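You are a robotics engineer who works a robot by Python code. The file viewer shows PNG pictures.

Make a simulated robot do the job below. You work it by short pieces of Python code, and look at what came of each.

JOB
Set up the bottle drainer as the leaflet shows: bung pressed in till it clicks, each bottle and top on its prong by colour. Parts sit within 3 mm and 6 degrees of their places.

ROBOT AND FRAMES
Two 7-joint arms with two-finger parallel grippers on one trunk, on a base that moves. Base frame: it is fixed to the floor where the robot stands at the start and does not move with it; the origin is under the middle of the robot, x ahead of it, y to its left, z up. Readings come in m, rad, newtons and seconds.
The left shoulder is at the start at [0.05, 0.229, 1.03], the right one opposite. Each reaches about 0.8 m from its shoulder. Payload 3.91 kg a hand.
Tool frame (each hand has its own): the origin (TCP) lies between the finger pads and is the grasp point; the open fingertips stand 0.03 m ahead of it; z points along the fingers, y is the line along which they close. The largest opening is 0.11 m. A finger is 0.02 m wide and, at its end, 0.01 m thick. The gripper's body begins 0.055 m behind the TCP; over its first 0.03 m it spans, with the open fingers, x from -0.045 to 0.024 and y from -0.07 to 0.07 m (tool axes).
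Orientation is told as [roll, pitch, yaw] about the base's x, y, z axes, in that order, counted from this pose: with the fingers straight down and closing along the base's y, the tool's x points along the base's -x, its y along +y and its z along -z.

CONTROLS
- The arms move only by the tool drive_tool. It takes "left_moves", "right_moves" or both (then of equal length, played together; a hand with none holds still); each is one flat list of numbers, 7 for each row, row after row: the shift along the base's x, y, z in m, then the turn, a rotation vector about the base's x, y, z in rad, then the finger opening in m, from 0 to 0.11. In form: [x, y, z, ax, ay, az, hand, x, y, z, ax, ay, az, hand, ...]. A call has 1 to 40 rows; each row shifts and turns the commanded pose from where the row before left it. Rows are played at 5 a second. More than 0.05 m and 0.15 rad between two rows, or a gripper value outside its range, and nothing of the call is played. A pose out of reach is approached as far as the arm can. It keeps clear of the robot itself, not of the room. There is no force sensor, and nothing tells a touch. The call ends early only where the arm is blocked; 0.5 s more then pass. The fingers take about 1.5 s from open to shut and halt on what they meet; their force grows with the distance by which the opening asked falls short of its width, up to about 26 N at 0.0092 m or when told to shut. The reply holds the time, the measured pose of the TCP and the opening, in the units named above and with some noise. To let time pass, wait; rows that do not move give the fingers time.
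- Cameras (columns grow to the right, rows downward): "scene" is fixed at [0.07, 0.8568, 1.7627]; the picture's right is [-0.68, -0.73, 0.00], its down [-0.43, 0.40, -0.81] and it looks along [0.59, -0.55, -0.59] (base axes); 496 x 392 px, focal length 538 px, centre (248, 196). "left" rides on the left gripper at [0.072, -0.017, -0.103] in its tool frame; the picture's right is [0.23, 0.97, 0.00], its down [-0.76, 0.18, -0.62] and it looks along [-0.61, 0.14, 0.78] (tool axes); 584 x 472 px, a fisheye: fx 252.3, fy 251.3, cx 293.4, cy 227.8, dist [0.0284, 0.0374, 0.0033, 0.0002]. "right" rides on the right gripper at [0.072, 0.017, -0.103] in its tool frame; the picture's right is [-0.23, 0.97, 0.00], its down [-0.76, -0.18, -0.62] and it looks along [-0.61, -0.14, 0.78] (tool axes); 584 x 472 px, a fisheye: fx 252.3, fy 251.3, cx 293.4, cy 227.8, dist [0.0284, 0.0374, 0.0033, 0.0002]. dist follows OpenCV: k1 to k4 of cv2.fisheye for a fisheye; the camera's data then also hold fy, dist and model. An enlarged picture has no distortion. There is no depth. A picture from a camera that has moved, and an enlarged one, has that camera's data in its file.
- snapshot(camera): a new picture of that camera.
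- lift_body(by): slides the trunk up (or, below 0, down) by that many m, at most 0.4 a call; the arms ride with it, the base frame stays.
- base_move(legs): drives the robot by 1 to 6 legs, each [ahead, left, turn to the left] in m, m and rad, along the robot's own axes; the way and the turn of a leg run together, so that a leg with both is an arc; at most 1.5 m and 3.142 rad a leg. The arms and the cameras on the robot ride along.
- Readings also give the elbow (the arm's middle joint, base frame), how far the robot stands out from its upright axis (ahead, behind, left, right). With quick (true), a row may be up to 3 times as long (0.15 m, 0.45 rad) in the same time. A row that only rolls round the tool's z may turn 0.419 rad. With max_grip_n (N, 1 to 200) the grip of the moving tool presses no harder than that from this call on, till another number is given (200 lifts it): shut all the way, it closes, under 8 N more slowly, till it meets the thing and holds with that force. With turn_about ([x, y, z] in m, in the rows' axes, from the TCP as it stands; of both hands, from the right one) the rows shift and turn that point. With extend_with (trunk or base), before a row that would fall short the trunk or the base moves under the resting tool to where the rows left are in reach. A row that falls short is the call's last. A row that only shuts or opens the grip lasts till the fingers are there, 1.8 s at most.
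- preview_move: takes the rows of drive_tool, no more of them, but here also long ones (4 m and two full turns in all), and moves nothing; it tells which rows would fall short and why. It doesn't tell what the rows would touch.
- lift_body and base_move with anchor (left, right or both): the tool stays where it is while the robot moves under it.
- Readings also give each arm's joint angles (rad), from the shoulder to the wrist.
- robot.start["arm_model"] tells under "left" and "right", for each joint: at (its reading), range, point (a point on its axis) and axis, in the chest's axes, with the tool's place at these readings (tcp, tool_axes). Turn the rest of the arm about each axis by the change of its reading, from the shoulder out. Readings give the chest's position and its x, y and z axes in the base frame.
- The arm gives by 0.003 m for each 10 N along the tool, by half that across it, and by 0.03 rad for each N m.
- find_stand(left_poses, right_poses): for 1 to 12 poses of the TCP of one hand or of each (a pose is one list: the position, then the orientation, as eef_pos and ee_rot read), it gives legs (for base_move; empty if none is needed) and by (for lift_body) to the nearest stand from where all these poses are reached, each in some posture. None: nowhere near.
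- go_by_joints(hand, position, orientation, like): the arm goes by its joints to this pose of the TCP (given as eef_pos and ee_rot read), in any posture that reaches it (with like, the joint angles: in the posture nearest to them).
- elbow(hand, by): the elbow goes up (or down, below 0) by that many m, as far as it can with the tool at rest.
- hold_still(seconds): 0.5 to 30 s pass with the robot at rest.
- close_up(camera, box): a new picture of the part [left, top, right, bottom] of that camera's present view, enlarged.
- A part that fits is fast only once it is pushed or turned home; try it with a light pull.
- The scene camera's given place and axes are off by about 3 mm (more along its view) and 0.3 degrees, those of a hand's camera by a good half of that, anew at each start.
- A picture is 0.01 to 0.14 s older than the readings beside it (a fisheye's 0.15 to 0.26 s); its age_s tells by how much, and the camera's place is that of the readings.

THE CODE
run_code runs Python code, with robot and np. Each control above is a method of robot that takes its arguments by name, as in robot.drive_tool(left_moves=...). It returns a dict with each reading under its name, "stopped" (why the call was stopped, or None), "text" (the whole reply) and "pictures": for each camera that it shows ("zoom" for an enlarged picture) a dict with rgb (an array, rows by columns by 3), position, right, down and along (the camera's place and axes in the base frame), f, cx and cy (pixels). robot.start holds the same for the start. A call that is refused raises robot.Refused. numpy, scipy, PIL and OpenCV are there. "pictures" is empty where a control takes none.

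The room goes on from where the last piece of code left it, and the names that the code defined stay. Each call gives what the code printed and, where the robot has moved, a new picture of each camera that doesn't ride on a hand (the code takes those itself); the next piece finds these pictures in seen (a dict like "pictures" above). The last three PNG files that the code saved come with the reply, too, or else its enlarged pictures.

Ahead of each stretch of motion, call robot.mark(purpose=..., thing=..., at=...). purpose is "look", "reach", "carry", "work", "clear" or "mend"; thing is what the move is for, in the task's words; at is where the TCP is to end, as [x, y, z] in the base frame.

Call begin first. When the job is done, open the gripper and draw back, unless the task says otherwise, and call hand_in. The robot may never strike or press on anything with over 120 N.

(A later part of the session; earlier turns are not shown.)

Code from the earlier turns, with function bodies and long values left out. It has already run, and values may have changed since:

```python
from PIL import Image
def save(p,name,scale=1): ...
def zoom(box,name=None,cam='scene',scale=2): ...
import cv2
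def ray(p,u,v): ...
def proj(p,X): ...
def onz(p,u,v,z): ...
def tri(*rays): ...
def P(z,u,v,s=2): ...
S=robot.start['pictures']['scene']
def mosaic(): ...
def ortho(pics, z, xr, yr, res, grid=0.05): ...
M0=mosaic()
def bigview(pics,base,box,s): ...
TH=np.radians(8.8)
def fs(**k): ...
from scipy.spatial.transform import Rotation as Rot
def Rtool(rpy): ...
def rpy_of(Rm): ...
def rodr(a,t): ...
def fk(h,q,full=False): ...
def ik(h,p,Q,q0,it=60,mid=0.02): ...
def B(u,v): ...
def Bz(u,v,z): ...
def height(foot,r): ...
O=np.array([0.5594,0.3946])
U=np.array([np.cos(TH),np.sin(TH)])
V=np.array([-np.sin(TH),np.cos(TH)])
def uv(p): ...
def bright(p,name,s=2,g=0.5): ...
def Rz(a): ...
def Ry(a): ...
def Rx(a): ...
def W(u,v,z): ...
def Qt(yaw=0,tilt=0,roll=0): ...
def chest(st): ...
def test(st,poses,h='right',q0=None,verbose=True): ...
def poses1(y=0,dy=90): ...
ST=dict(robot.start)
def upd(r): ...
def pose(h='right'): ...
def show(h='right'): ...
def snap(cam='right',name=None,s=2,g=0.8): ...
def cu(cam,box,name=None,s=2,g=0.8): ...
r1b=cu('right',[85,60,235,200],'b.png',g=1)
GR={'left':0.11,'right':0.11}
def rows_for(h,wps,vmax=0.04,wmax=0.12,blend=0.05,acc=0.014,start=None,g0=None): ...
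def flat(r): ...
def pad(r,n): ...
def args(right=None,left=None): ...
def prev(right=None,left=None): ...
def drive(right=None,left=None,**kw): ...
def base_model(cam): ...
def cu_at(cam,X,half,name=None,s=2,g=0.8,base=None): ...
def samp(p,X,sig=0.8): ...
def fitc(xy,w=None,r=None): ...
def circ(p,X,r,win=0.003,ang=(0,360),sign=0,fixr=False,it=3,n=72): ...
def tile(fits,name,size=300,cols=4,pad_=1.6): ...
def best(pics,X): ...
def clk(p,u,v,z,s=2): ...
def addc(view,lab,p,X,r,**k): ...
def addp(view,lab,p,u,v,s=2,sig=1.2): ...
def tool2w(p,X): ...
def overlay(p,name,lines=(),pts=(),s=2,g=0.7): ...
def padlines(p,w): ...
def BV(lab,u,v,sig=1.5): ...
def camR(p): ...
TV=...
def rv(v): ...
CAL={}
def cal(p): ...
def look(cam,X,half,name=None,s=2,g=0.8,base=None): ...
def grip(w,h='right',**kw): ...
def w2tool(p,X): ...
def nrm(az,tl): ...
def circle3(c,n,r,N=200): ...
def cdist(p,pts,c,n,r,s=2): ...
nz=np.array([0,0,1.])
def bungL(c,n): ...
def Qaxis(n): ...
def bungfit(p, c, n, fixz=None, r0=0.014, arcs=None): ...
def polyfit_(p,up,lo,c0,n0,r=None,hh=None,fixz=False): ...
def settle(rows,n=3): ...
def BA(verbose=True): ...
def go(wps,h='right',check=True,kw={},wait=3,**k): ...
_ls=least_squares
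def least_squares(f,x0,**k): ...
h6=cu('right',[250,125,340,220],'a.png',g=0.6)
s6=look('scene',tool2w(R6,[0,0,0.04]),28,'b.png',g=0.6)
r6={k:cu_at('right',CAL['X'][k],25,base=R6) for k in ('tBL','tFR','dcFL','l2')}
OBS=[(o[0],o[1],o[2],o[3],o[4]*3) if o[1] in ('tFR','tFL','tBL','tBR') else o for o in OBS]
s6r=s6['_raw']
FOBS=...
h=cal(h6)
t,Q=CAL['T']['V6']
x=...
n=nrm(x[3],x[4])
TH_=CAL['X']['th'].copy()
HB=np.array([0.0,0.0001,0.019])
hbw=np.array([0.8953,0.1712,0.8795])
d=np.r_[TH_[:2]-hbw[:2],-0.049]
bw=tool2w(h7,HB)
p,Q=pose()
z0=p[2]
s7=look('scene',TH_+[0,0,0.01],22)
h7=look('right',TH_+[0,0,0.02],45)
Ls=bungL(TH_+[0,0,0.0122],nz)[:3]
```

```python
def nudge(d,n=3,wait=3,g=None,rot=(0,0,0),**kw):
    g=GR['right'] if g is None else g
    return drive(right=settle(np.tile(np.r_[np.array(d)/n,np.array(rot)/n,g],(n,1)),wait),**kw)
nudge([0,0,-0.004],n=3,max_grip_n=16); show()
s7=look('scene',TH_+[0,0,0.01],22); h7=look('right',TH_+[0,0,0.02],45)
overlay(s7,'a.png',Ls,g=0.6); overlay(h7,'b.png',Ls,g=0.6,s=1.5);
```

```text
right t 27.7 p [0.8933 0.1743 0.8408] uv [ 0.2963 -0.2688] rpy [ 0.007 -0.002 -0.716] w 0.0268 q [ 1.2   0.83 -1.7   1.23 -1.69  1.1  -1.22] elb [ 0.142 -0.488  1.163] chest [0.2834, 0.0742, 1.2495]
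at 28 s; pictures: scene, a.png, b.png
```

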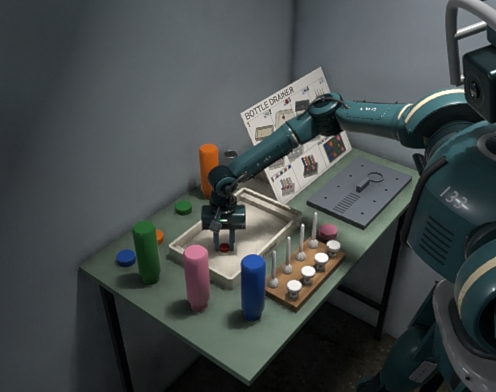

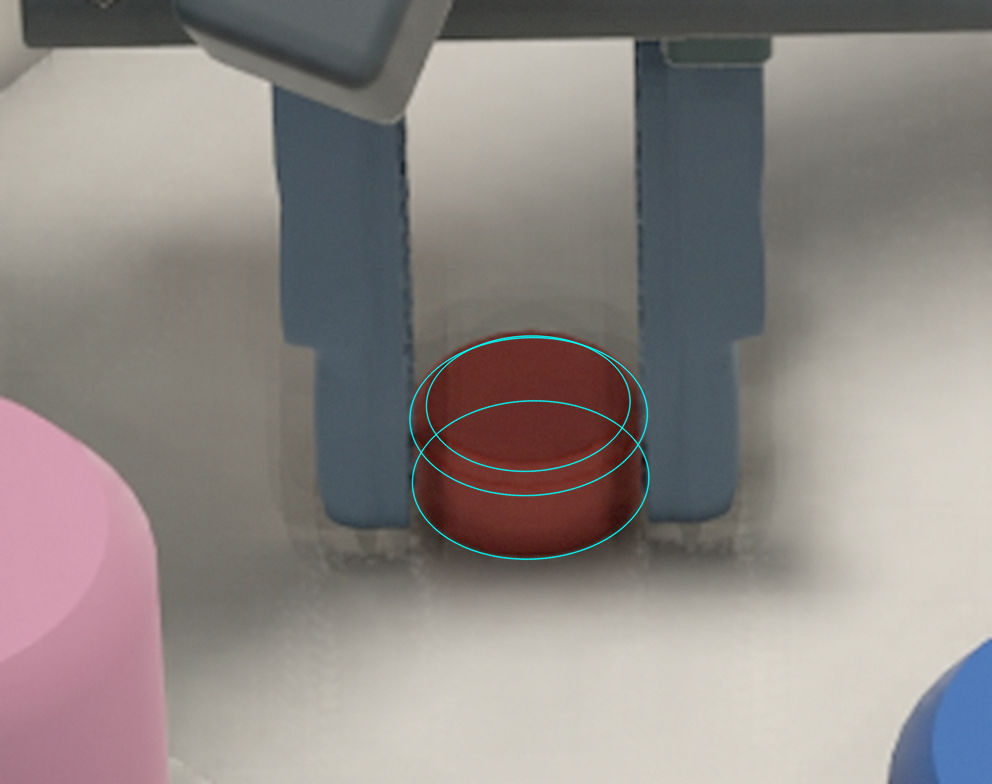

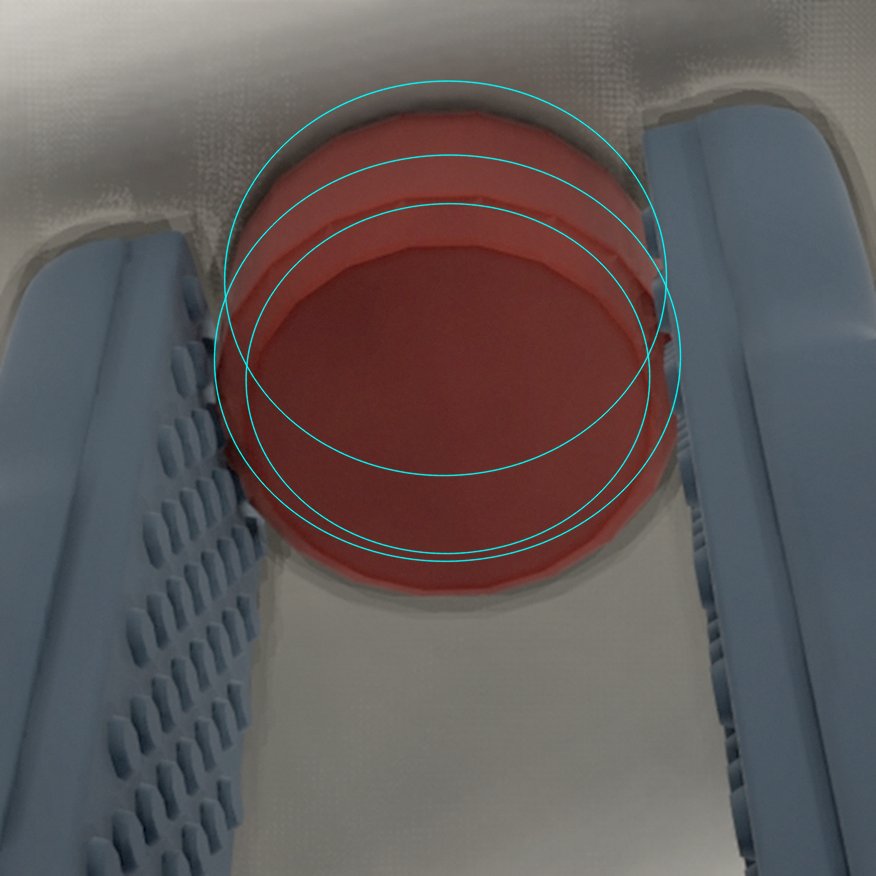

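```python
nudge([0,0,0.0125],n=5,max_grip_n=4); show()
s8=look('scene',TH_+[0,0,0.01],22); h8=look('right',TH_+[0,0,0.02],45)
overlay(s8,'a.png',Ls,g=0.6); overlay(h8,'b.png',Ls,g=0.6,s=1.5);
s8b=look('scene',[0.88,0.2,0.82],60); 
def edges(p): 
    a=cv2.GaussianBlur(cv2.cvtColor(p['rgb'],cv2.COLOR_RGB2GRAY),(0,0),1); return a
ref=bigview([S]+M0,dict(S,cx=s8b['cx'],cy=s8b['cy'],f=s8b['f']),[0.5,0.5,496.5,392.5],1)
a=cv2.cvtColor(ref,cv2.COLOR_RGB2GRAY); b=cv2.cvtColor(s8b['rgb'],cv2.COLOR_RGB2GRAY)
Image.fromarray(np.dstack([a,b,b])).resize((992,784),Image.LANCZOS).save('c.png')
```

```text
right t 29.4 p [0.8943 0.1747 0.8426] uv [ 0.2973 -0.2685] rpy [-0.002 -0.003 -0.717] w 0.0274 q [ 1.2   0.84 -1.7   1.24 -1.69  1.12 -1.22] elb [ 0.143 -0.49   1.167] chest [0.2859, 0.0747, 1.2498]
at 29 s; pictures: scene, a.png, b.png, c.png
```

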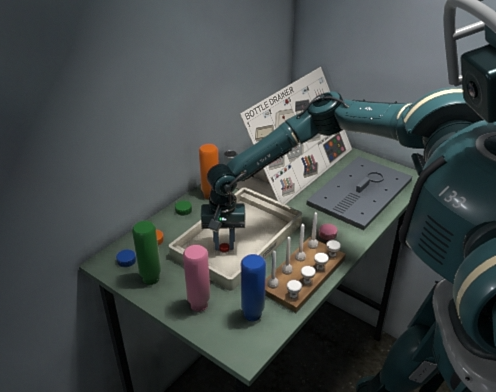

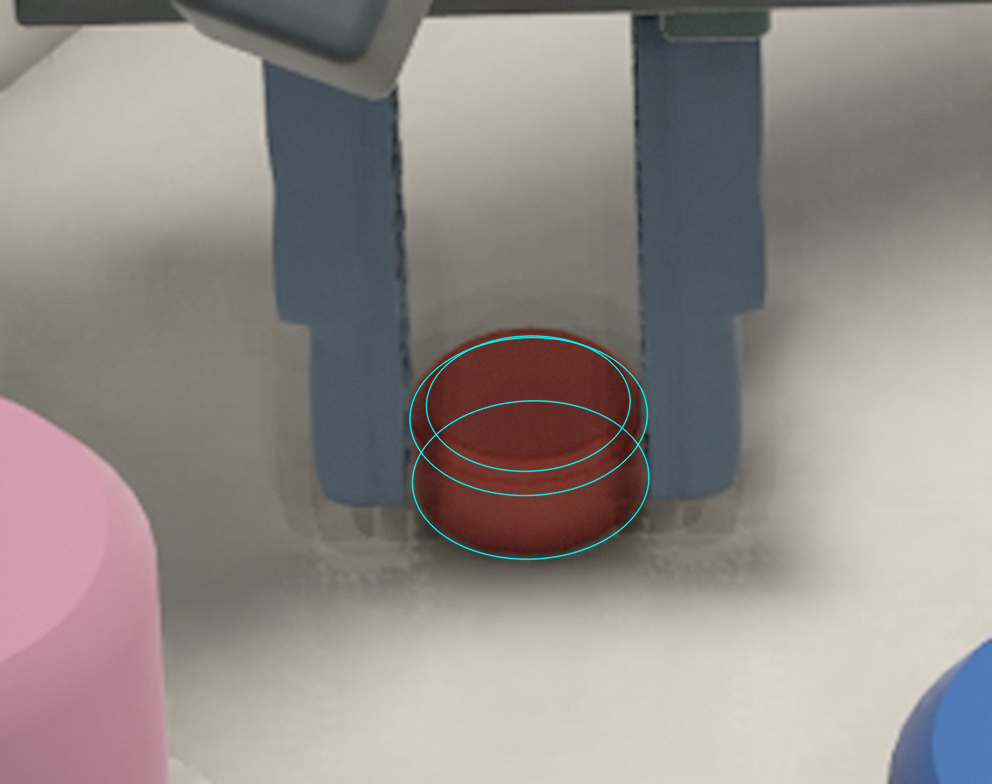

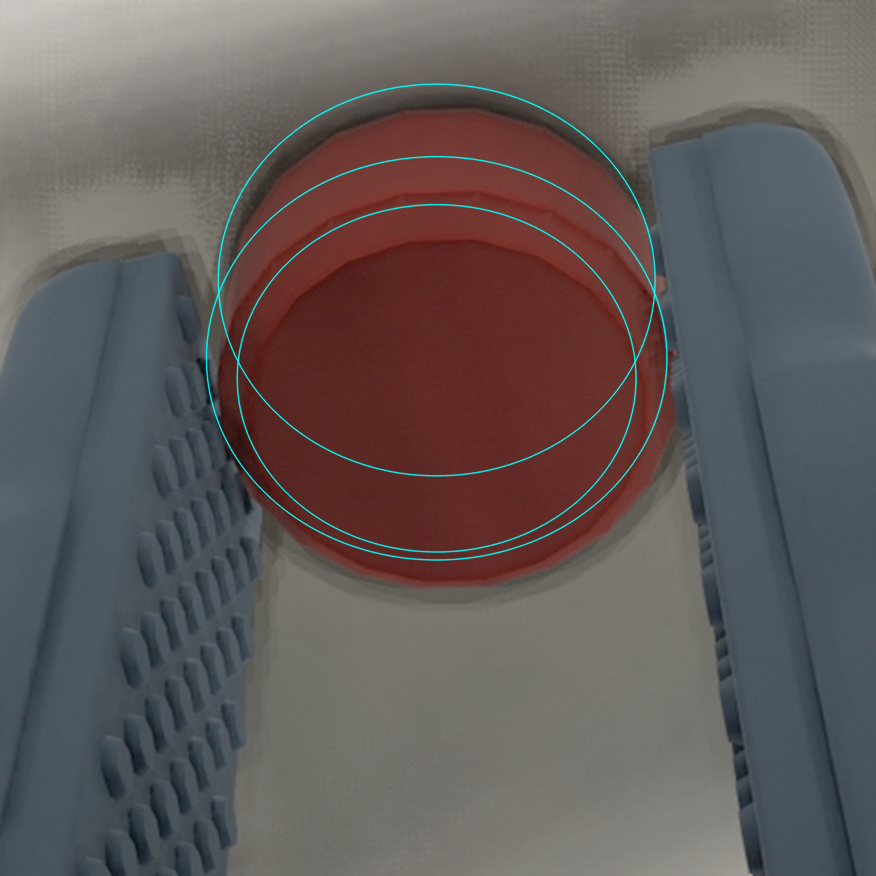

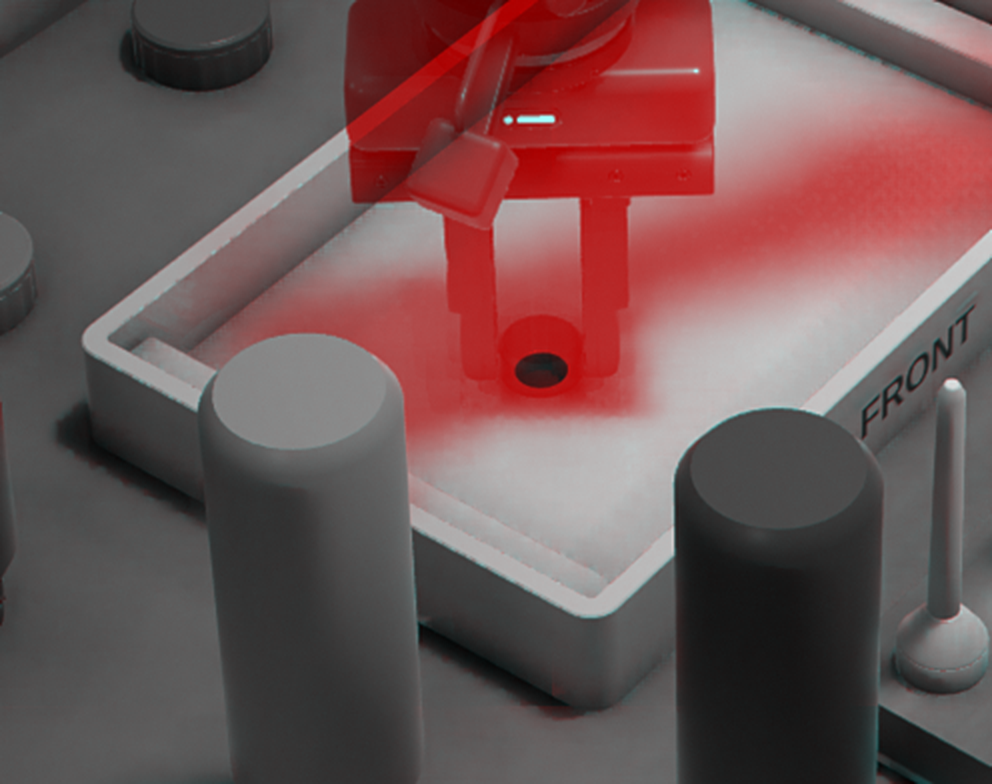

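```python
k=2/1.5
x=polyfit_(h8,{-i:(np.array(v)*k) for i,v in zip(range(-3,4),[(232,330),(272,265),(333,220),(403,194),(479,191),(552,212),(613,252)])},{-i:(np.array(v)*k) for i,v in zip(range(-2,3),[(280,182),(338,137),(408,111),(481,109),(552,130)])},TH_+[0,0,0.012],nrm(0,0.05),r=0.014,hh=0.0125)
print('bung top',x[:3],'n',nrm(x[3],x[4]),'hole',TH_)
# deck: outline and handle from the scene mosaic
MC=[cal(dict(p,cam='scene')) for p in M0]
X=CAL['X']; print({k:(X[k],uv(X[k])) for k in ('d0','d1','d2','d4','d5','d6','d7','dcFL','dcBL')})
sd=look('scene',[0.80,-0.315,0.83],30,'a.png',g=0.6)
```

```text
[ 0.8943  0.1752  0.8237 -1.7396  0.0215  0.2269  0.      0.    ] rms 1.6852721194146538
bung top [0.8943 0.1752 0.8237] n [-0.0036 -0.0212  0.9998] hole [0.8935 0.1747 0.8073]
{'d0': (array([ 0.8508, -0.1852,  0.8206]), array([ 0.1993, -0.6175])), 'd1': (array([ 0.8619, -0.2583,  0.8206]), array([ 0.199 , -0.6915])), 'd2': (array([ 0.873 , -0.3315,  0.8206]), array([ 0.1988, -0.7656])), 'd4': (array([ 0.7305, -0.2039,  0.8206]), array([ 0.0775, -0.6177])), 'd5': (array([ 0.7416, -0.2771,  0.8205]), array([ 0.0773, -0.6917])), 'd6': (array([ 0.7528, -0.3502,  0.8205]), array([ 0.0772, -0.7656])), 'd7': (array([ 0.7639, -0.4233,  0.8206]), array([ 0.077 , -0.8396])), 'dcFL': (array([ 0.6924, -0.1641,  0.8206]), array([ 0.046 , -0.5725])), 'dcBL': (array([ 0.8799, -0.1343,  0.8206]), array([ 0.2358, -0.5717]))}
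at 29 s; pictures: a.png
```

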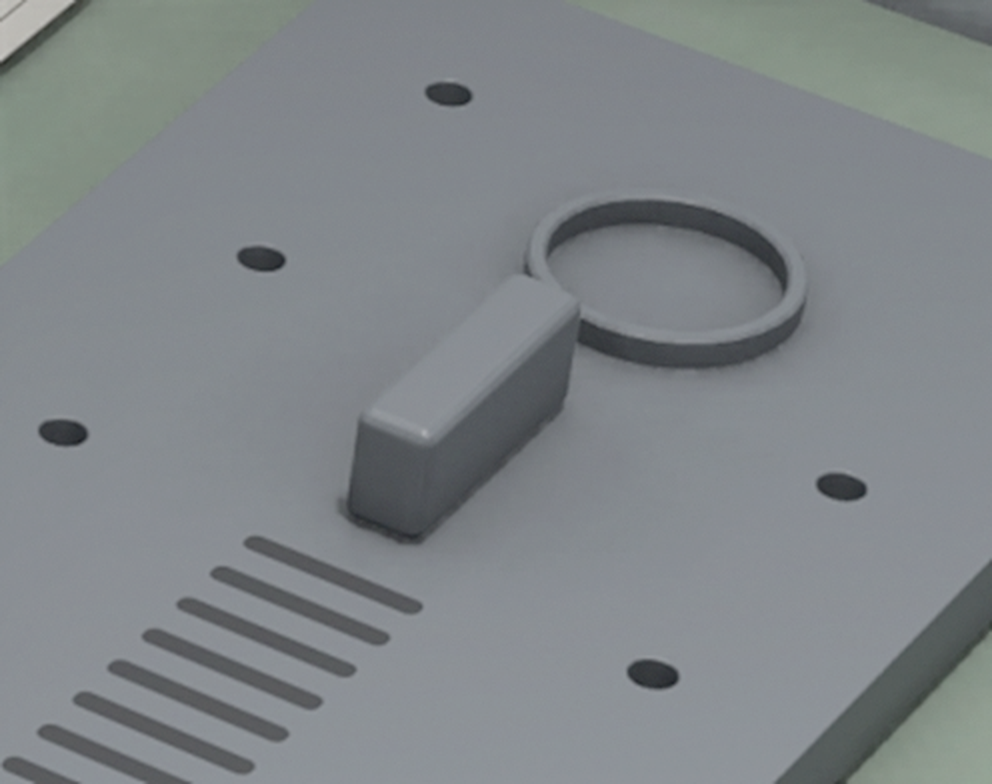

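```python
zt=0.8206
f=clk(sd,420,537,zt); ht=height(f,ray(sd,430/2,440/2)); print('handle corner',f,ht)
hc=np.array([clk(sd,u,v,ht[2]) for u,v in [(358,414),(431,443),(583,299),(520,271)]]); print([uv(x) for x in hc],uv(hc.mean(0)))
DC=np.mean([CAL['X'][k] for k in ('d1','d2','d5','d6')],0); print(DC,uv(DC))
robot.mark(purpose='clear',thing='bung',at=[0.893,0.174,0.90])
grip(0.04,max_grip_n=200)
robot.mark(purpose='reach',thing='deck',at=[float(DC[0]),float(DC[1]),0.853])
p,Q=pose()
go([dict(p=p+[0,0,0.075],Q=Qt(-52),v=0.03),dict(p=W(0.22,-0.48,0.945),Q=Qt(-72)),dict(p=[DC[0],DC[1],0.925],Q=Qt(-90.15))],blend=0.04); show()
R7=snap('right','a.png',g=0.9)
s9=look('scene',TH_+[0,0,0.01],16); overlay(s9,'b.png',bungL(TH_+[0,0,0.0125],nz)[:3],g=0.7);
```

```text
handle corner [ 0.796  -0.2803  0.8206] [ 0.7964 -0.2801  0.8423]
[array([ 0.1456, -0.7019]), array([ 0.1307, -0.702 ]), array([ 0.131, -0.761]), array([ 0.1447, -0.7621])] [ 0.138  -0.7317]
[ 0.8073 -0.3043  0.8205] [ 0.1381 -0.7286]
right t 34.3 p [ 0.8055 -0.3039  0.9251] uv [ 0.1363 -0.7279] rpy [ 0.003  0.001 -1.418] w 0.0404 q [ 1.29  2.13 -1.93  1.7  -1.48  0.96 -1.44] elb [-0.108 -0.742  1.286] chest [0.2851, 0.0744, 1.2513]
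at 34 s; pictures: scene, a.png, b.png
```

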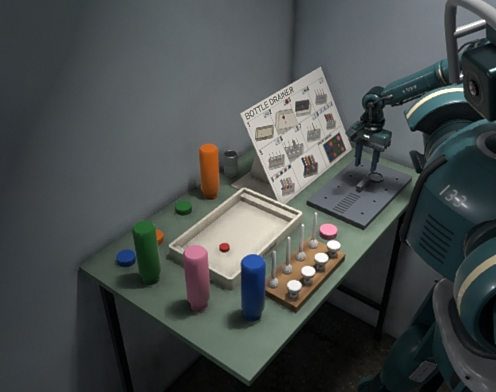

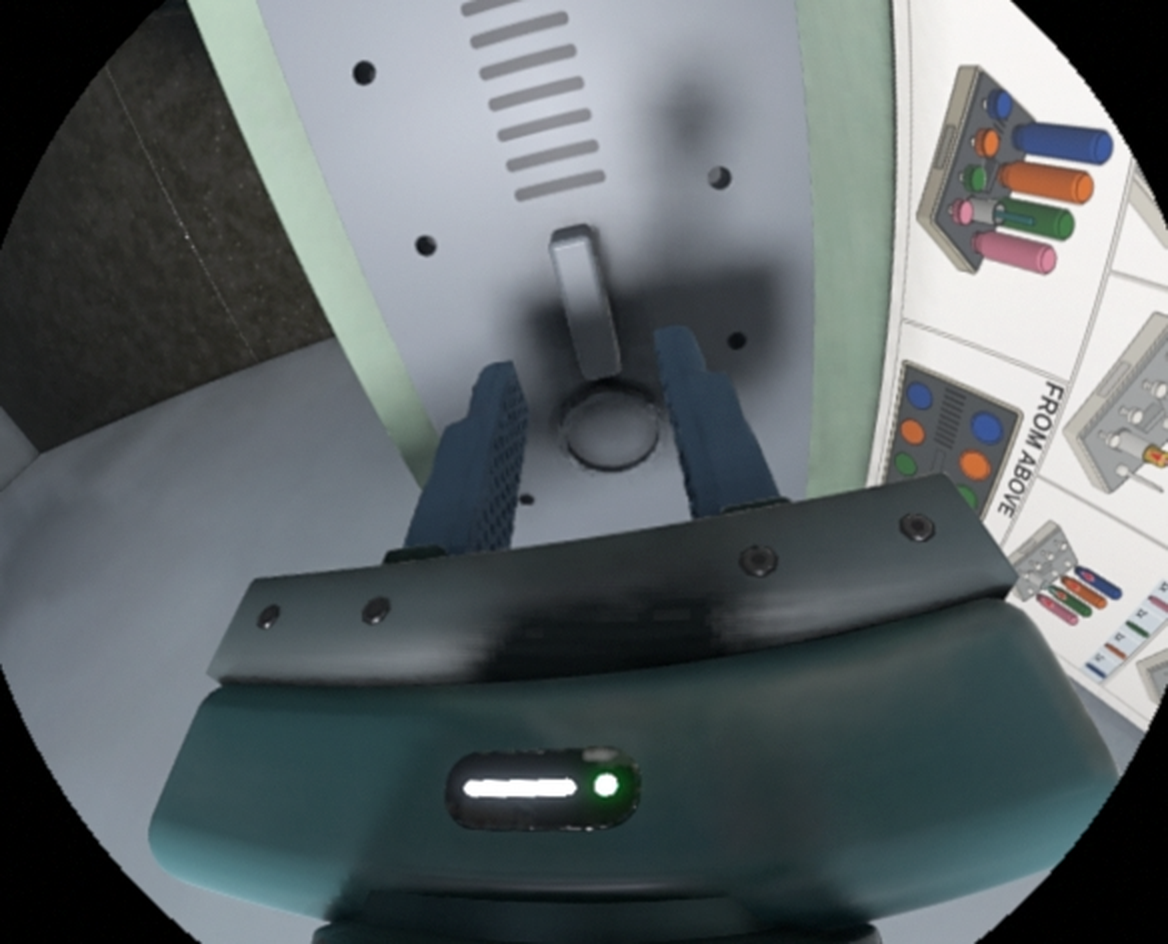

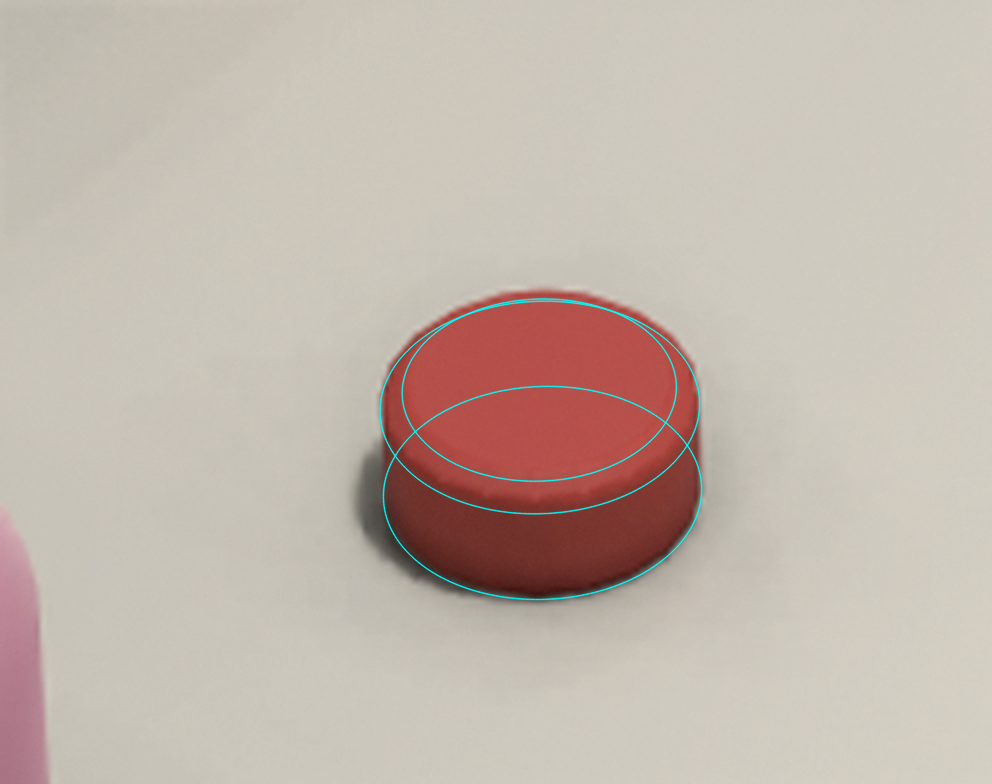

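```python
TV['V7']=(R7['tcp'],R7); fits=[]
for lab in ('d1','d2','d4','d5','d7'):
    X=CAL['X'][lab]; p=cu_at('right',X,22,base=cal(R7)); X0=onz(p,*proj(cal(p),X),X[2]); addc('V7',lab,p,X0,0.0047,sign=1,win=0.002)
tile(fits,'a.png',size=220,cols=5,pad_=2.0); fits=[]
BA(False)
DC=np.mean([CAL['X'][k] for k in ('d1','d2','d5','d6')],0); ZD=DC[2]; print(DC,uv(DC),CAL['X']['th'])
hd=look('right',DC+[0.004,-0.03,0.01],75,base=cal(R7))
e1=(CAL['X']['d4']-CAL['X']['d7']); e1/=np.linalg.norm(e1); YD=np.arctan2(e1[1],e1[0])-np.pi/2; print('deck yaw',np.degrees(YD))
def Dk(c,yaw,a,b,z): return np.r_[c[:2]+Rz(yaw)[:2,:2]@[a,b],z]
def rect(c,yaw,a,b,z,n=20):
    cs=[Dk(c,yaw,sa*a,sb*b,z) for sa,sb in [(1,1),(1,-1),(-1,-1),(-1,1),(1,1)]]
    return np.vstack([np.linspace(cs[i],cs[i+1],n) for i in range(4)])
ring=circ(hd,Dk(DC,YD,0,-0.078,ZD+0.006),0.0225,win=0.002); print('ring',ring['X'],ring['r'],Rz(YD).T@(ring['X']-DC))
overlay(hd,'b.png',[rect(DC,YD,0.007,0.03,ZD+0.022),rect(DC,YD,0.007,0.03,ZD),circle3(ring['X'],nz,ring['r'])],g=0.7)
lf=cu('right',[440,170,520,260],'c.png',s=1.5,g=1)
```

```text
scene d [-0.7716  4.1172  2.6798 -2.3739 -0.3886  2.5028] sd [1.7075 1.4167 1.9036 0.9803 1.4241 1.1571]
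hand d [-0.3074 -1.4547  2.9152 -0.0138 -2.6858 -4.4049] sd [0.3014 0.1729 0.5774 1.0161 1.1033 1.1004] he [ 0.0719  0.0157 -0.101 ]
finger [ 0.1964 -0.1008 -0.2758] rms 0.47317445998267976
big [] fing [ 0.4  0.3 -0.2  0.3  0.   0.2  0.   0.   0.2  0.1 -0.2 -0.7 -0.6 -0.7  0.1  0.2  0.5  0.3  0.  -0.1 -0.1  0.3]
V0 [-0.1  0.1  0.1  0.4  0.6  1.2]
V1 [-0.9 -0.2  0.   0.2  1.8  0.9]
V2 [ 0.1  0.9  0.3  1.2 -2.7  0.2]
V4 [ 1.2 -0.1  0.8 -1.9  6.   7.6]
V5 [-0.  -0.1 -0.  -1.   0.  -1.6]
V6 [-0.1 -1.1  0.3  0.1 -0.9 -0.3]
V7 [ 0.9  0.3 -0.4 -0.1 -0.8 -1. ]
[ 0.8068 -0.3043  0.821 ] [ 0.1376 -0.7286] [0.8934 0.1744 0.8076]
deck yaw 8.640176358832234
ring [ 0.8163 -0.379   0.827 ] 0.02239740035665137 [-0.0018 -0.0752  0.006 ]
at 34 s; pictures: a.png, b.png, c.png
```

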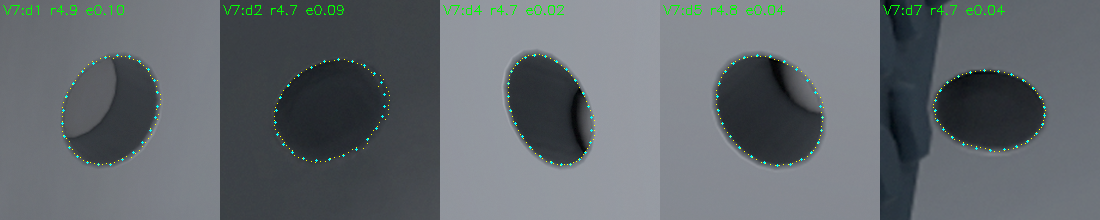

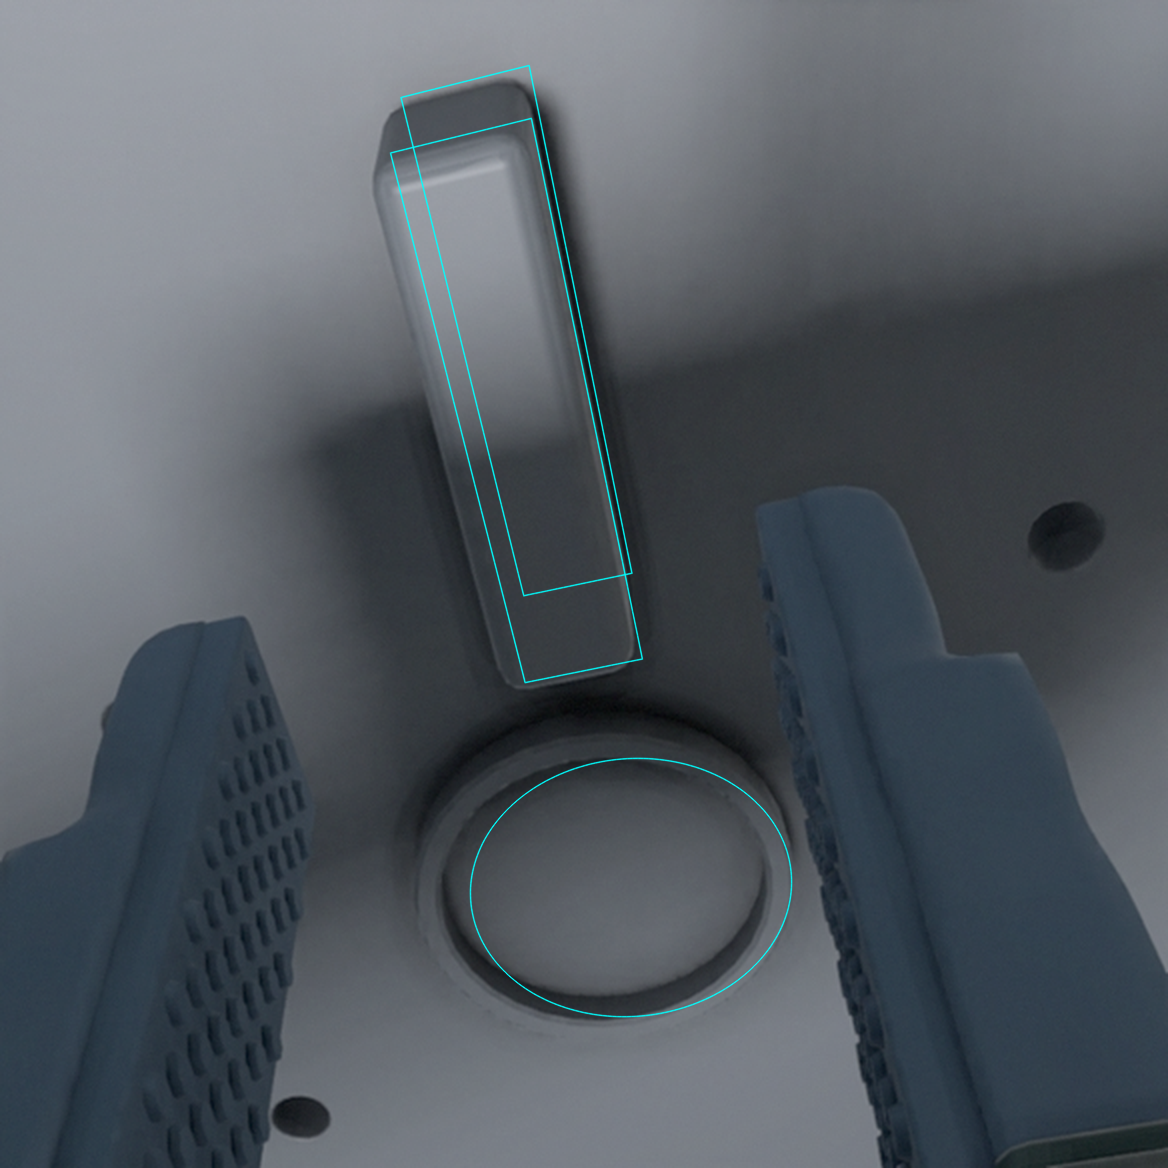

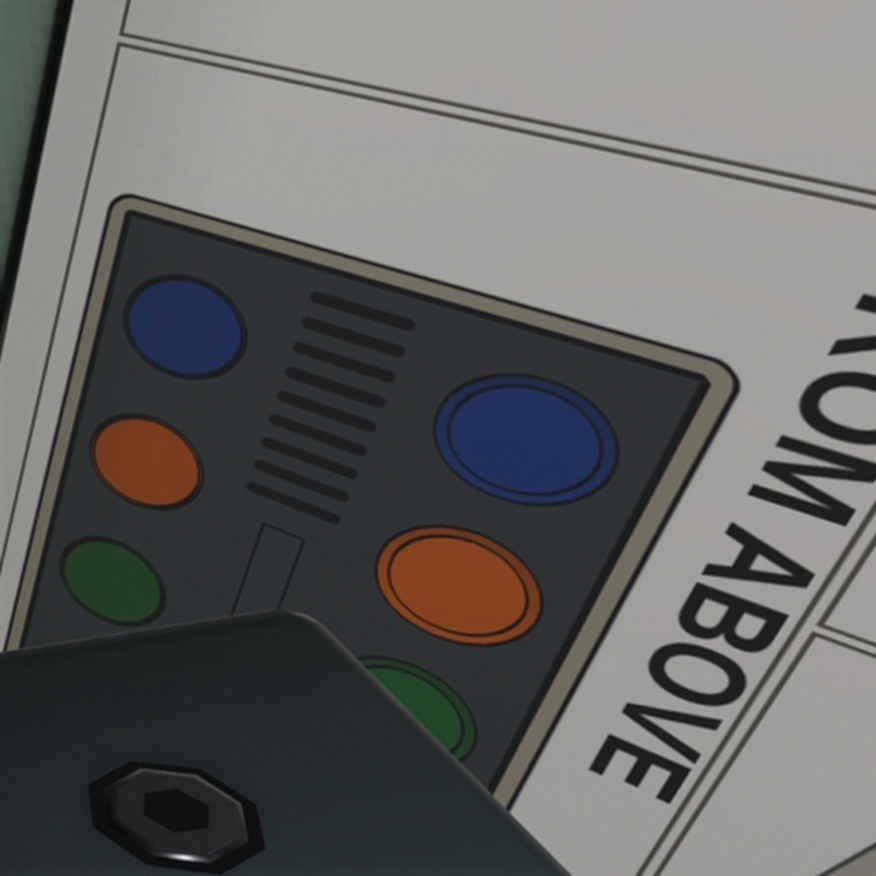

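```python
def edge_off(pics,c,yaw,a,b,z,side,win=0.003,n=24,rng=(-0.9,0.9),sign=0):
    "side: 'B'(+a),'F'(-a),'L'(+b),'R'(-b); returns along-coordinate and outward offset"
    out=[]
    for t in np.linspace(*rng,n):
        if side in 'BF': sg=1 if side=='B' else -1; X=Dk(c,yaw,sg*a,t*b,z); nrm_=Rz(yaw)@[sg,0,0]; tn=Rz(yaw)@[0,1,0]; al=t*b
        else: sg=1 if side=='L' else -1; X=Dk(c,yaw,t*a,sg*b,z); nrm_=Rz(yaw)@[0,sg,0]; tn=Rz(yaw)@[1,0,0]; al=t*a
        p=best(pics,X); h,w=p['rgb'].shape[:2]; u,v=proj(p,X)
        if not(8<u<w-8 and 8<v<h-8) or (X-p['position'])@p['along']<0: continue
        rs=np.linspace(-win,win,61); I=np.mean([samp(p,X+k*tn+rs[:,None]*nrm_) for k in np.linspace(-0.002,0.002,5)],0); G=np.gradient(I,axis=0)
        g=np.linalg.norm(G,axis=1) if sign==0 else sign*G.sum(1); j=g.argmax()
        if 0<j<60: 
            den=g[j-1]-2*g[j]+g[j+1]; out.append((al,rs[j]+0.5*(g[j-1]-g[j+1])/den*(rs[1]-rs[0]),g[j]))
    return np.array(out)
def linefit(e):
    if len(e)<4: return None
    s=_ls(lambda x:e[:,1]-x[0]-x[1]*e[:,0],[np.median(e[:,1]),0],loss='cauchy',f_scale=0.00015,x_scale=[1e-3,1e-2]); return np.round([s.x[0]*1e3,np.degrees(s.x[1]),np.median(np.abs(s.fun))*1e3,len(e)],2)
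MC=[cal(dict(p,cam='scene')) for p in M0]
print('ring',Rz(YD).T@(clk(hd,604,890,ZD+0.006)-DC))
DCc=Dk(DC,YD,0.0025,0,ZD)
for sd_ in 'FBLR': print('deck scene',sd_,linefit(edge_off(MC,DCc,YD,0.095,0.1565,ZD,sd_)))
hv=[cal(cu('right',b)) for b in ([110,0,230,120],[150,100,250,220],[360,0,460,110],[360,100,460,240])]
for sd_ in 'FB': print('deck hand',sd_,linefit(edge_off(hv,DCc,YD,0.095,0.1565,ZD,sd_,rng=(-0.5,0.7))))
X=CAL['X']; TC=np.mean([X[k] for k in ('tFL','tFR','tBL','tBR')],0); YT=np.radians(10.58); print(TC,uv(TC))
zr=TC[2]
v1=[cal(r1b)]
for sd_ in 'FBLR':
    print('tray',sd_,'scene',linefit(edge_off(MC,TC,YT,0.097,0.158,zr,sd_,sign=1)),'V1',linefit(edge_off(v1,TC,YT,0.097,0.158,zr,sd_,sign=1)))
Image.fromarray(np.vstack([np.hstack([overlay(best(MC,X[k]),None,[rect(TC,YT,0.097,0.158,zr,60)],s=1.5,g=0.8) for k in ks]) for ks in (('tBL','tBR'),('tFL','tFR'))])).save('a.png')
```

```text
ring [-0.0053 -0.0737  0.006 ]
deck scene F [ 0.29  0.02  0.02 24.  ]
deck scene B [ 1.27 -0.03  0.06 24.  ]
deck scene L [-0.33  0.09  0.02 24.  ]
deck scene R [-0.33 -0.13  0.08 24.  ]
deck hand F [ 1.24  0.17  0.06 21.  ]
deck hand B [ 0.87 -0.25  0.09 24.  ]
[0.9046 0.1146 0.8375] [ 0.2983 -0.3295]
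tray F scene [-0.91 -0.04  0.17 24.  ] V1 [-1.77  0.03  0.14 20.  ]
tray B scene [ 1.04  0.04  0.03 24.  ] V1 [2.86 0.02 0.06 7.  ]
tray L scene [-1.27  0.04  0.28 23.  ] V1 [-1.67  0.01  0.08 24.  ]
tray R scene [-0.14 -0.05  0.04 24.  ] V1 [ 0.88  0.17  0.03 24.  ]
at 34 s; pictures: a.png
```

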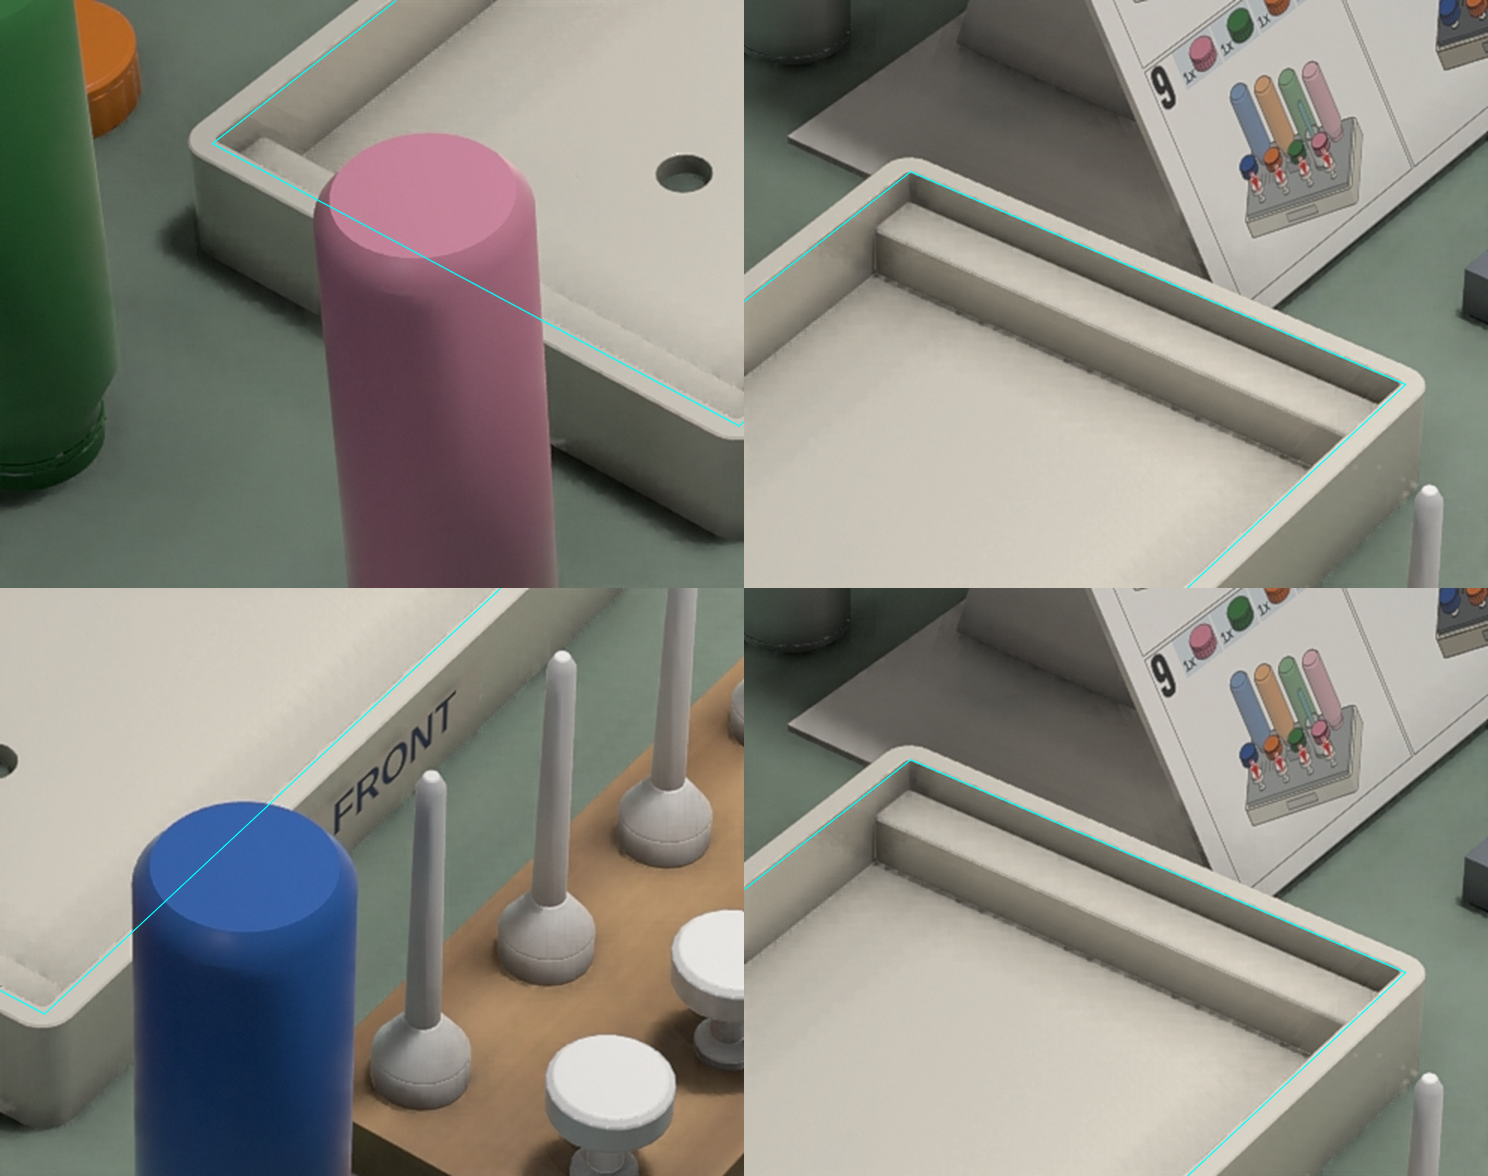

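```python
HOLES_D={k:(Rz(YD).T@(CAL['X'][k]-DC))[:2] for k in ('d0','d1','d2','d4','d5','d6','d7')}; print(HOLES_D)
g=Dk(DC,YD,-0.0005,-0.0005,ZD+0.0335)
go([dict(p=g,Q=Qt(np.degrees(YD-TH)-90),g=0.032,v=0.025)],wait=0); show()
drive(right=settle(np.array([[0,0,0,0,0,0,0.0]]),2),max_grip_n=200); show()
R8=snap('right','a.png',g=0.7)
```

```text
{'d0': array([0.0609, 0.1111]), 'd1': array([0.0609, 0.037 ]), 'd2': array([ 0.061, -0.037]), 'd4': array([-0.0609,  0.1109]), 'd5': array([-0.0609,  0.0369]), 'd6': array([-0.061 , -0.0369]), 'd7': array([-0.0609, -0.111 ])}
right t 35.8 p [ 0.8084 -0.3044  0.8534] uv [ 0.1391 -0.7289] rpy [ 0.002  0.003 -1.418] w 0.0322 q [ 1.36  1.98 -2.2   1.56 -1.44  0.75 -1.46] elb [-0.07  -0.736  1.263] chest [0.2842, 0.0747, 1.2487]
right t 37.0 p [ 0.808  -0.3046  0.8546] uv [ 0.1387 -0.729 ] rpy [ 0.002  0.003 -1.418] w 0.0156 q [ 1.35  1.98 -2.2   1.57 -1.44  0.75 -1.46] elb [-0.07  -0.736  1.263] chest [0.2841, 0.0747, 1.2487]
at 37 s; pictures: scene, a.png
```

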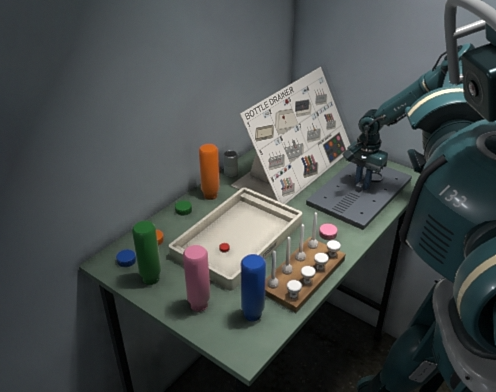

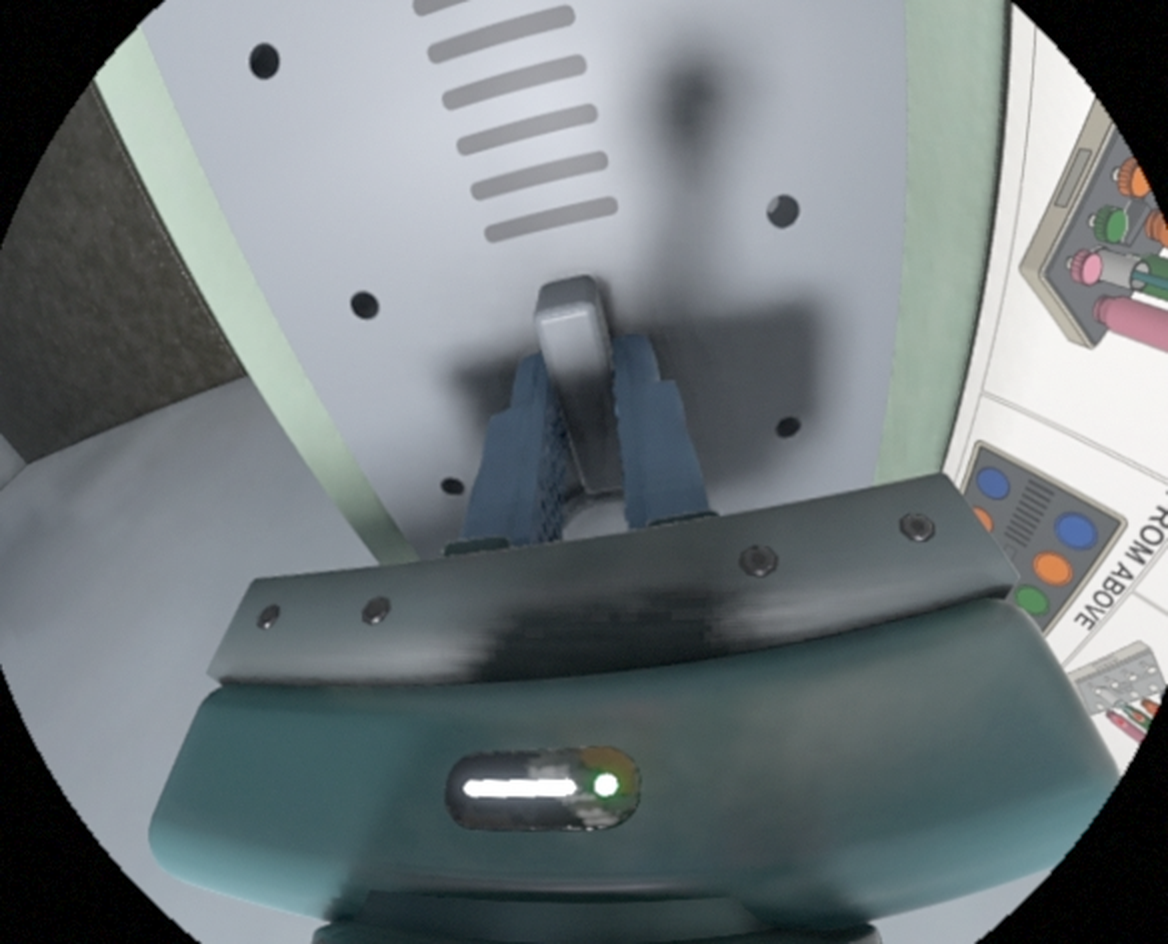

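```python
TCc=Dk(TC,YT,0.0010,-0.0006,TC[2])     # tray centre
HC_T=Dk(TCc,YT,-0.003,0,0)               # where the holes' centre has to go
p,Q=pose(); QD=Qt(np.degrees(YT-TH)-90)
tgt=np.r_[Dk(HC_T,YT,-0.0005,-0.0005,0)[:2],p[2]+0.044]
wps=[dict(p=W(0.145,-0.727,0.965),v=0.025),dict(p=W(0.20,-0.63,1.012)),dict(p=W(0.245,-0.335,1.012),Q=QD,b=0.03),dict(p=np.r_[tgt[:2],0.97],b=0.03),dict(p=tgt,v=0.018)]
rows,(Xi,Ri,Gi)=rows_for('right',wps,vmax=0.032,acc=0.01,blend=0.05)
def seg_d(P_,a,b):
    t=np.clip((P_-a)@(b-a)/((b-a)@(b-a)),0,1); return np.linalg.norm(P_-(a+t[:,None]*(b-a)),axis=1)
LTL=CAL['X']['leafTL']; print(uv(LTL),LTL)
g_=np.array([[a,b,z] for a in np.linspace(-0.093,0.099,12) for b in np.linspace(-0.156,0.156,17) for z in (-0.019,0)])
loc=(np.array([Dk(DC,YD,a,b,ZD+z) for a,b,z in g_])-p)@Q
for X_,R_ in zip(Xi,Ri):
    Pw=X_+loc@R_.T; u_=(Pw[:,:2]-O)@U; v_=(Pw[:,:2]-O)@V
    dl=np.hypot(np.maximum((0.283+0.583*(Pw[:,2]-0.80)-u_)*0.864,0),np.maximum(v_+0.512,0)).min()
    dp=min(seg_d(Pw,CAL['X']['l%d'%i],CAL['X']['l%d'%i]-[0,0,0.1]).min() for i in range(4))
    db=seg_d(Pw,np.array([0.68,0.271,0.8]),np.array([0.68,0.271,0.97])).min()-0.028
    print(np.round(np.r_[uv(X_),X_[2]],3),'leaf %.3f prong %.3f blue %.3f'%(dl,dp,db))
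prev(rows)
```

```text
[ 0.4362 -0.5125] [ 1.0689 -0.0452  1.0642]
[ 0.139 -0.729  0.855] leaf 0.041 prong 0.163 blue 0.404
[ 0.139 -0.729  0.864] leaf 0.045 prong 0.163 blue 0.404
[ 0.14  -0.728  0.884] leaf 0.054 prong 0.162 blue 0.403
[ 0.142 -0.728  0.908] leaf 0.065 prong 0.162 blue 0.403
[ 0.144 -0.726  0.932] leaf 0.075 prong 0.160 blue 0.401
[ 0.149 -0.719  0.955] leaf 0.082 prong 0.152 blue 0.394
[ 0.159 -0.702  0.975] leaf 0.084 prong 0.136 blue 0.377
[ 0.173 -0.678  0.989] leaf 0.079 prong 0.111 blue 0.352
[ 0.187 -0.652  1.   ] leaf 0.073 prong 0.087 blue 0.327
[ 0.198 -0.624  1.008] leaf 0.067 prong 0.062 blue 0.298
[ 0.205 -0.594  1.012] leaf 0.063 prong 0.038 blue 0.269
[ 0.21  -0.563  1.012] leaf 0.058 prong 0.027 blue 0.238
[ 0.215 -0.532  1.012] leaf 0.053 prong 0.028 blue 0.208
[ 0.22  -0.501  1.012] leaf 0.049 prong 0.029 blue 0.178
[ 0.224 -0.47   1.012] leaf 0.044 prong 0.032 blue 0.148
[ 0.229 -0.439  1.012] leaf 0.040 prong 0.034 blue 0.119
[ 0.234 -0.408  1.012] leaf 0.035 prong 0.037 blue 0.090
[ 0.239 -0.377  1.012] leaf 0.031 prong 0.041 blue 0.064
[ 0.246 -0.347  1.009] leaf 0.026 prong 0.045 blue 0.043
[ 0.268 -0.333  0.993] leaf 0.026 prong 0.062 blue 0.051
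[ 0.286 -0.331  0.974] leaf 0.027 prong 0.079 blue 0.067
[ 0.294 -0.331  0.958] leaf 0.027 prong 0.087 blue 0.074
[ 0.296 -0.331  0.94 ] leaf 0.027 prong 0.089 blue 0.076
[ 0.296 -0.331  0.923] leaf 0.026 prong 0.089 blue 0.076
[ 0.296 -0.331  0.906] leaf 0.026 prong 0.089 blue 0.076
[ 0.296 -0.331  0.899] leaf 0.026 prong 0.089 blue 0.076
preview: every row is in reach
at 37 s; pictures: scene
```

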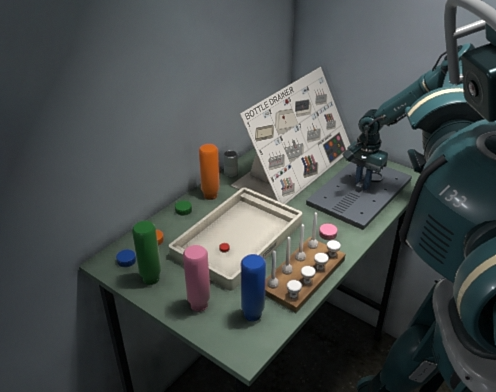

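```python
robot.mark(purpose='carry',thing='deck',at=[float(tgt[0]),float(tgt[1]),0.878])
go([dict(p=W(0.143,-0.727,0.925),v=0.025)],acc=0.01); show()
DM={k:np.r_[np.sign(v[0])*0.061,np.round(v[1]/0.037)*0.037,0] for k,v in HOLES_D.items()}; DM['d3']=np.array([0.061,-0.111,0])
def pnp(obs,c0,R0_):
    "obs: list of (picture, model point, pixel); pose of the model"
    def f(x): return np.concatenate([(proj(p,c0+x[:3]+rv(x[3:])@R0_@m)-px)/p['f']*np.linalg.norm(c0-p['position'])*1e3 for p,m,px in obs])
    s=_ls(f,np.zeros(6),x_scale=[1e-3]*3+[1e-2]*3); return c0+s.x[:3],rv(s.x[3:])@R0_,np.abs(s.fun).max()
def deck_in_hand(keys=('d1','d2','d4','d5','d6')):
    b=cal(snap('right')); t,Q=b['tcp']; c0=t+Q@DH[0]; R_=Q@DH[1]; obs=[]
    for k in keys:
        X=c0+R_@DM[k]; p=look('right',X,22,base=b); f=circ(p,X,0.0048,sign=1,win=0.003); obs.append((p,DM[k],proj(p,f['X'])))
    c,Rm,e=pnp(obs,c0,R_); print('deck in hand',Q.T@(c-t),'world tilt/yaw deg',np.degrees(Rot.from_matrix(Rm).as_euler('xyz')),'err mm',round(e,2)); return (Q.T@(c-t),Q.T@Rm)
DH=(np.array([-0.0005,0,0.0336]),Qt(-90).T@Rz(TH))
DH=deck_in_hand()
```

```text
right t 38.7 p [ 0.8104 -0.3022  0.9251] uv [ 0.1414 -0.727 ] rpy [ 0.002  0.003 -1.417] w 0.0156 q [ 1.3   2.13 -1.92  1.69 -1.48  0.97 -1.44] elb [-0.106 -0.739  1.283] chest [0.2842, 0.0748, 1.2485]
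deck in hand [-0.0002  0.001   0.0342] world tilt/yaw deg [0.0767 0.0712 8.7353] err mm 0.04
at 39 s; pictures: scene, 192_zoom.png, 193_zoom.png, 194_zoom.png
```

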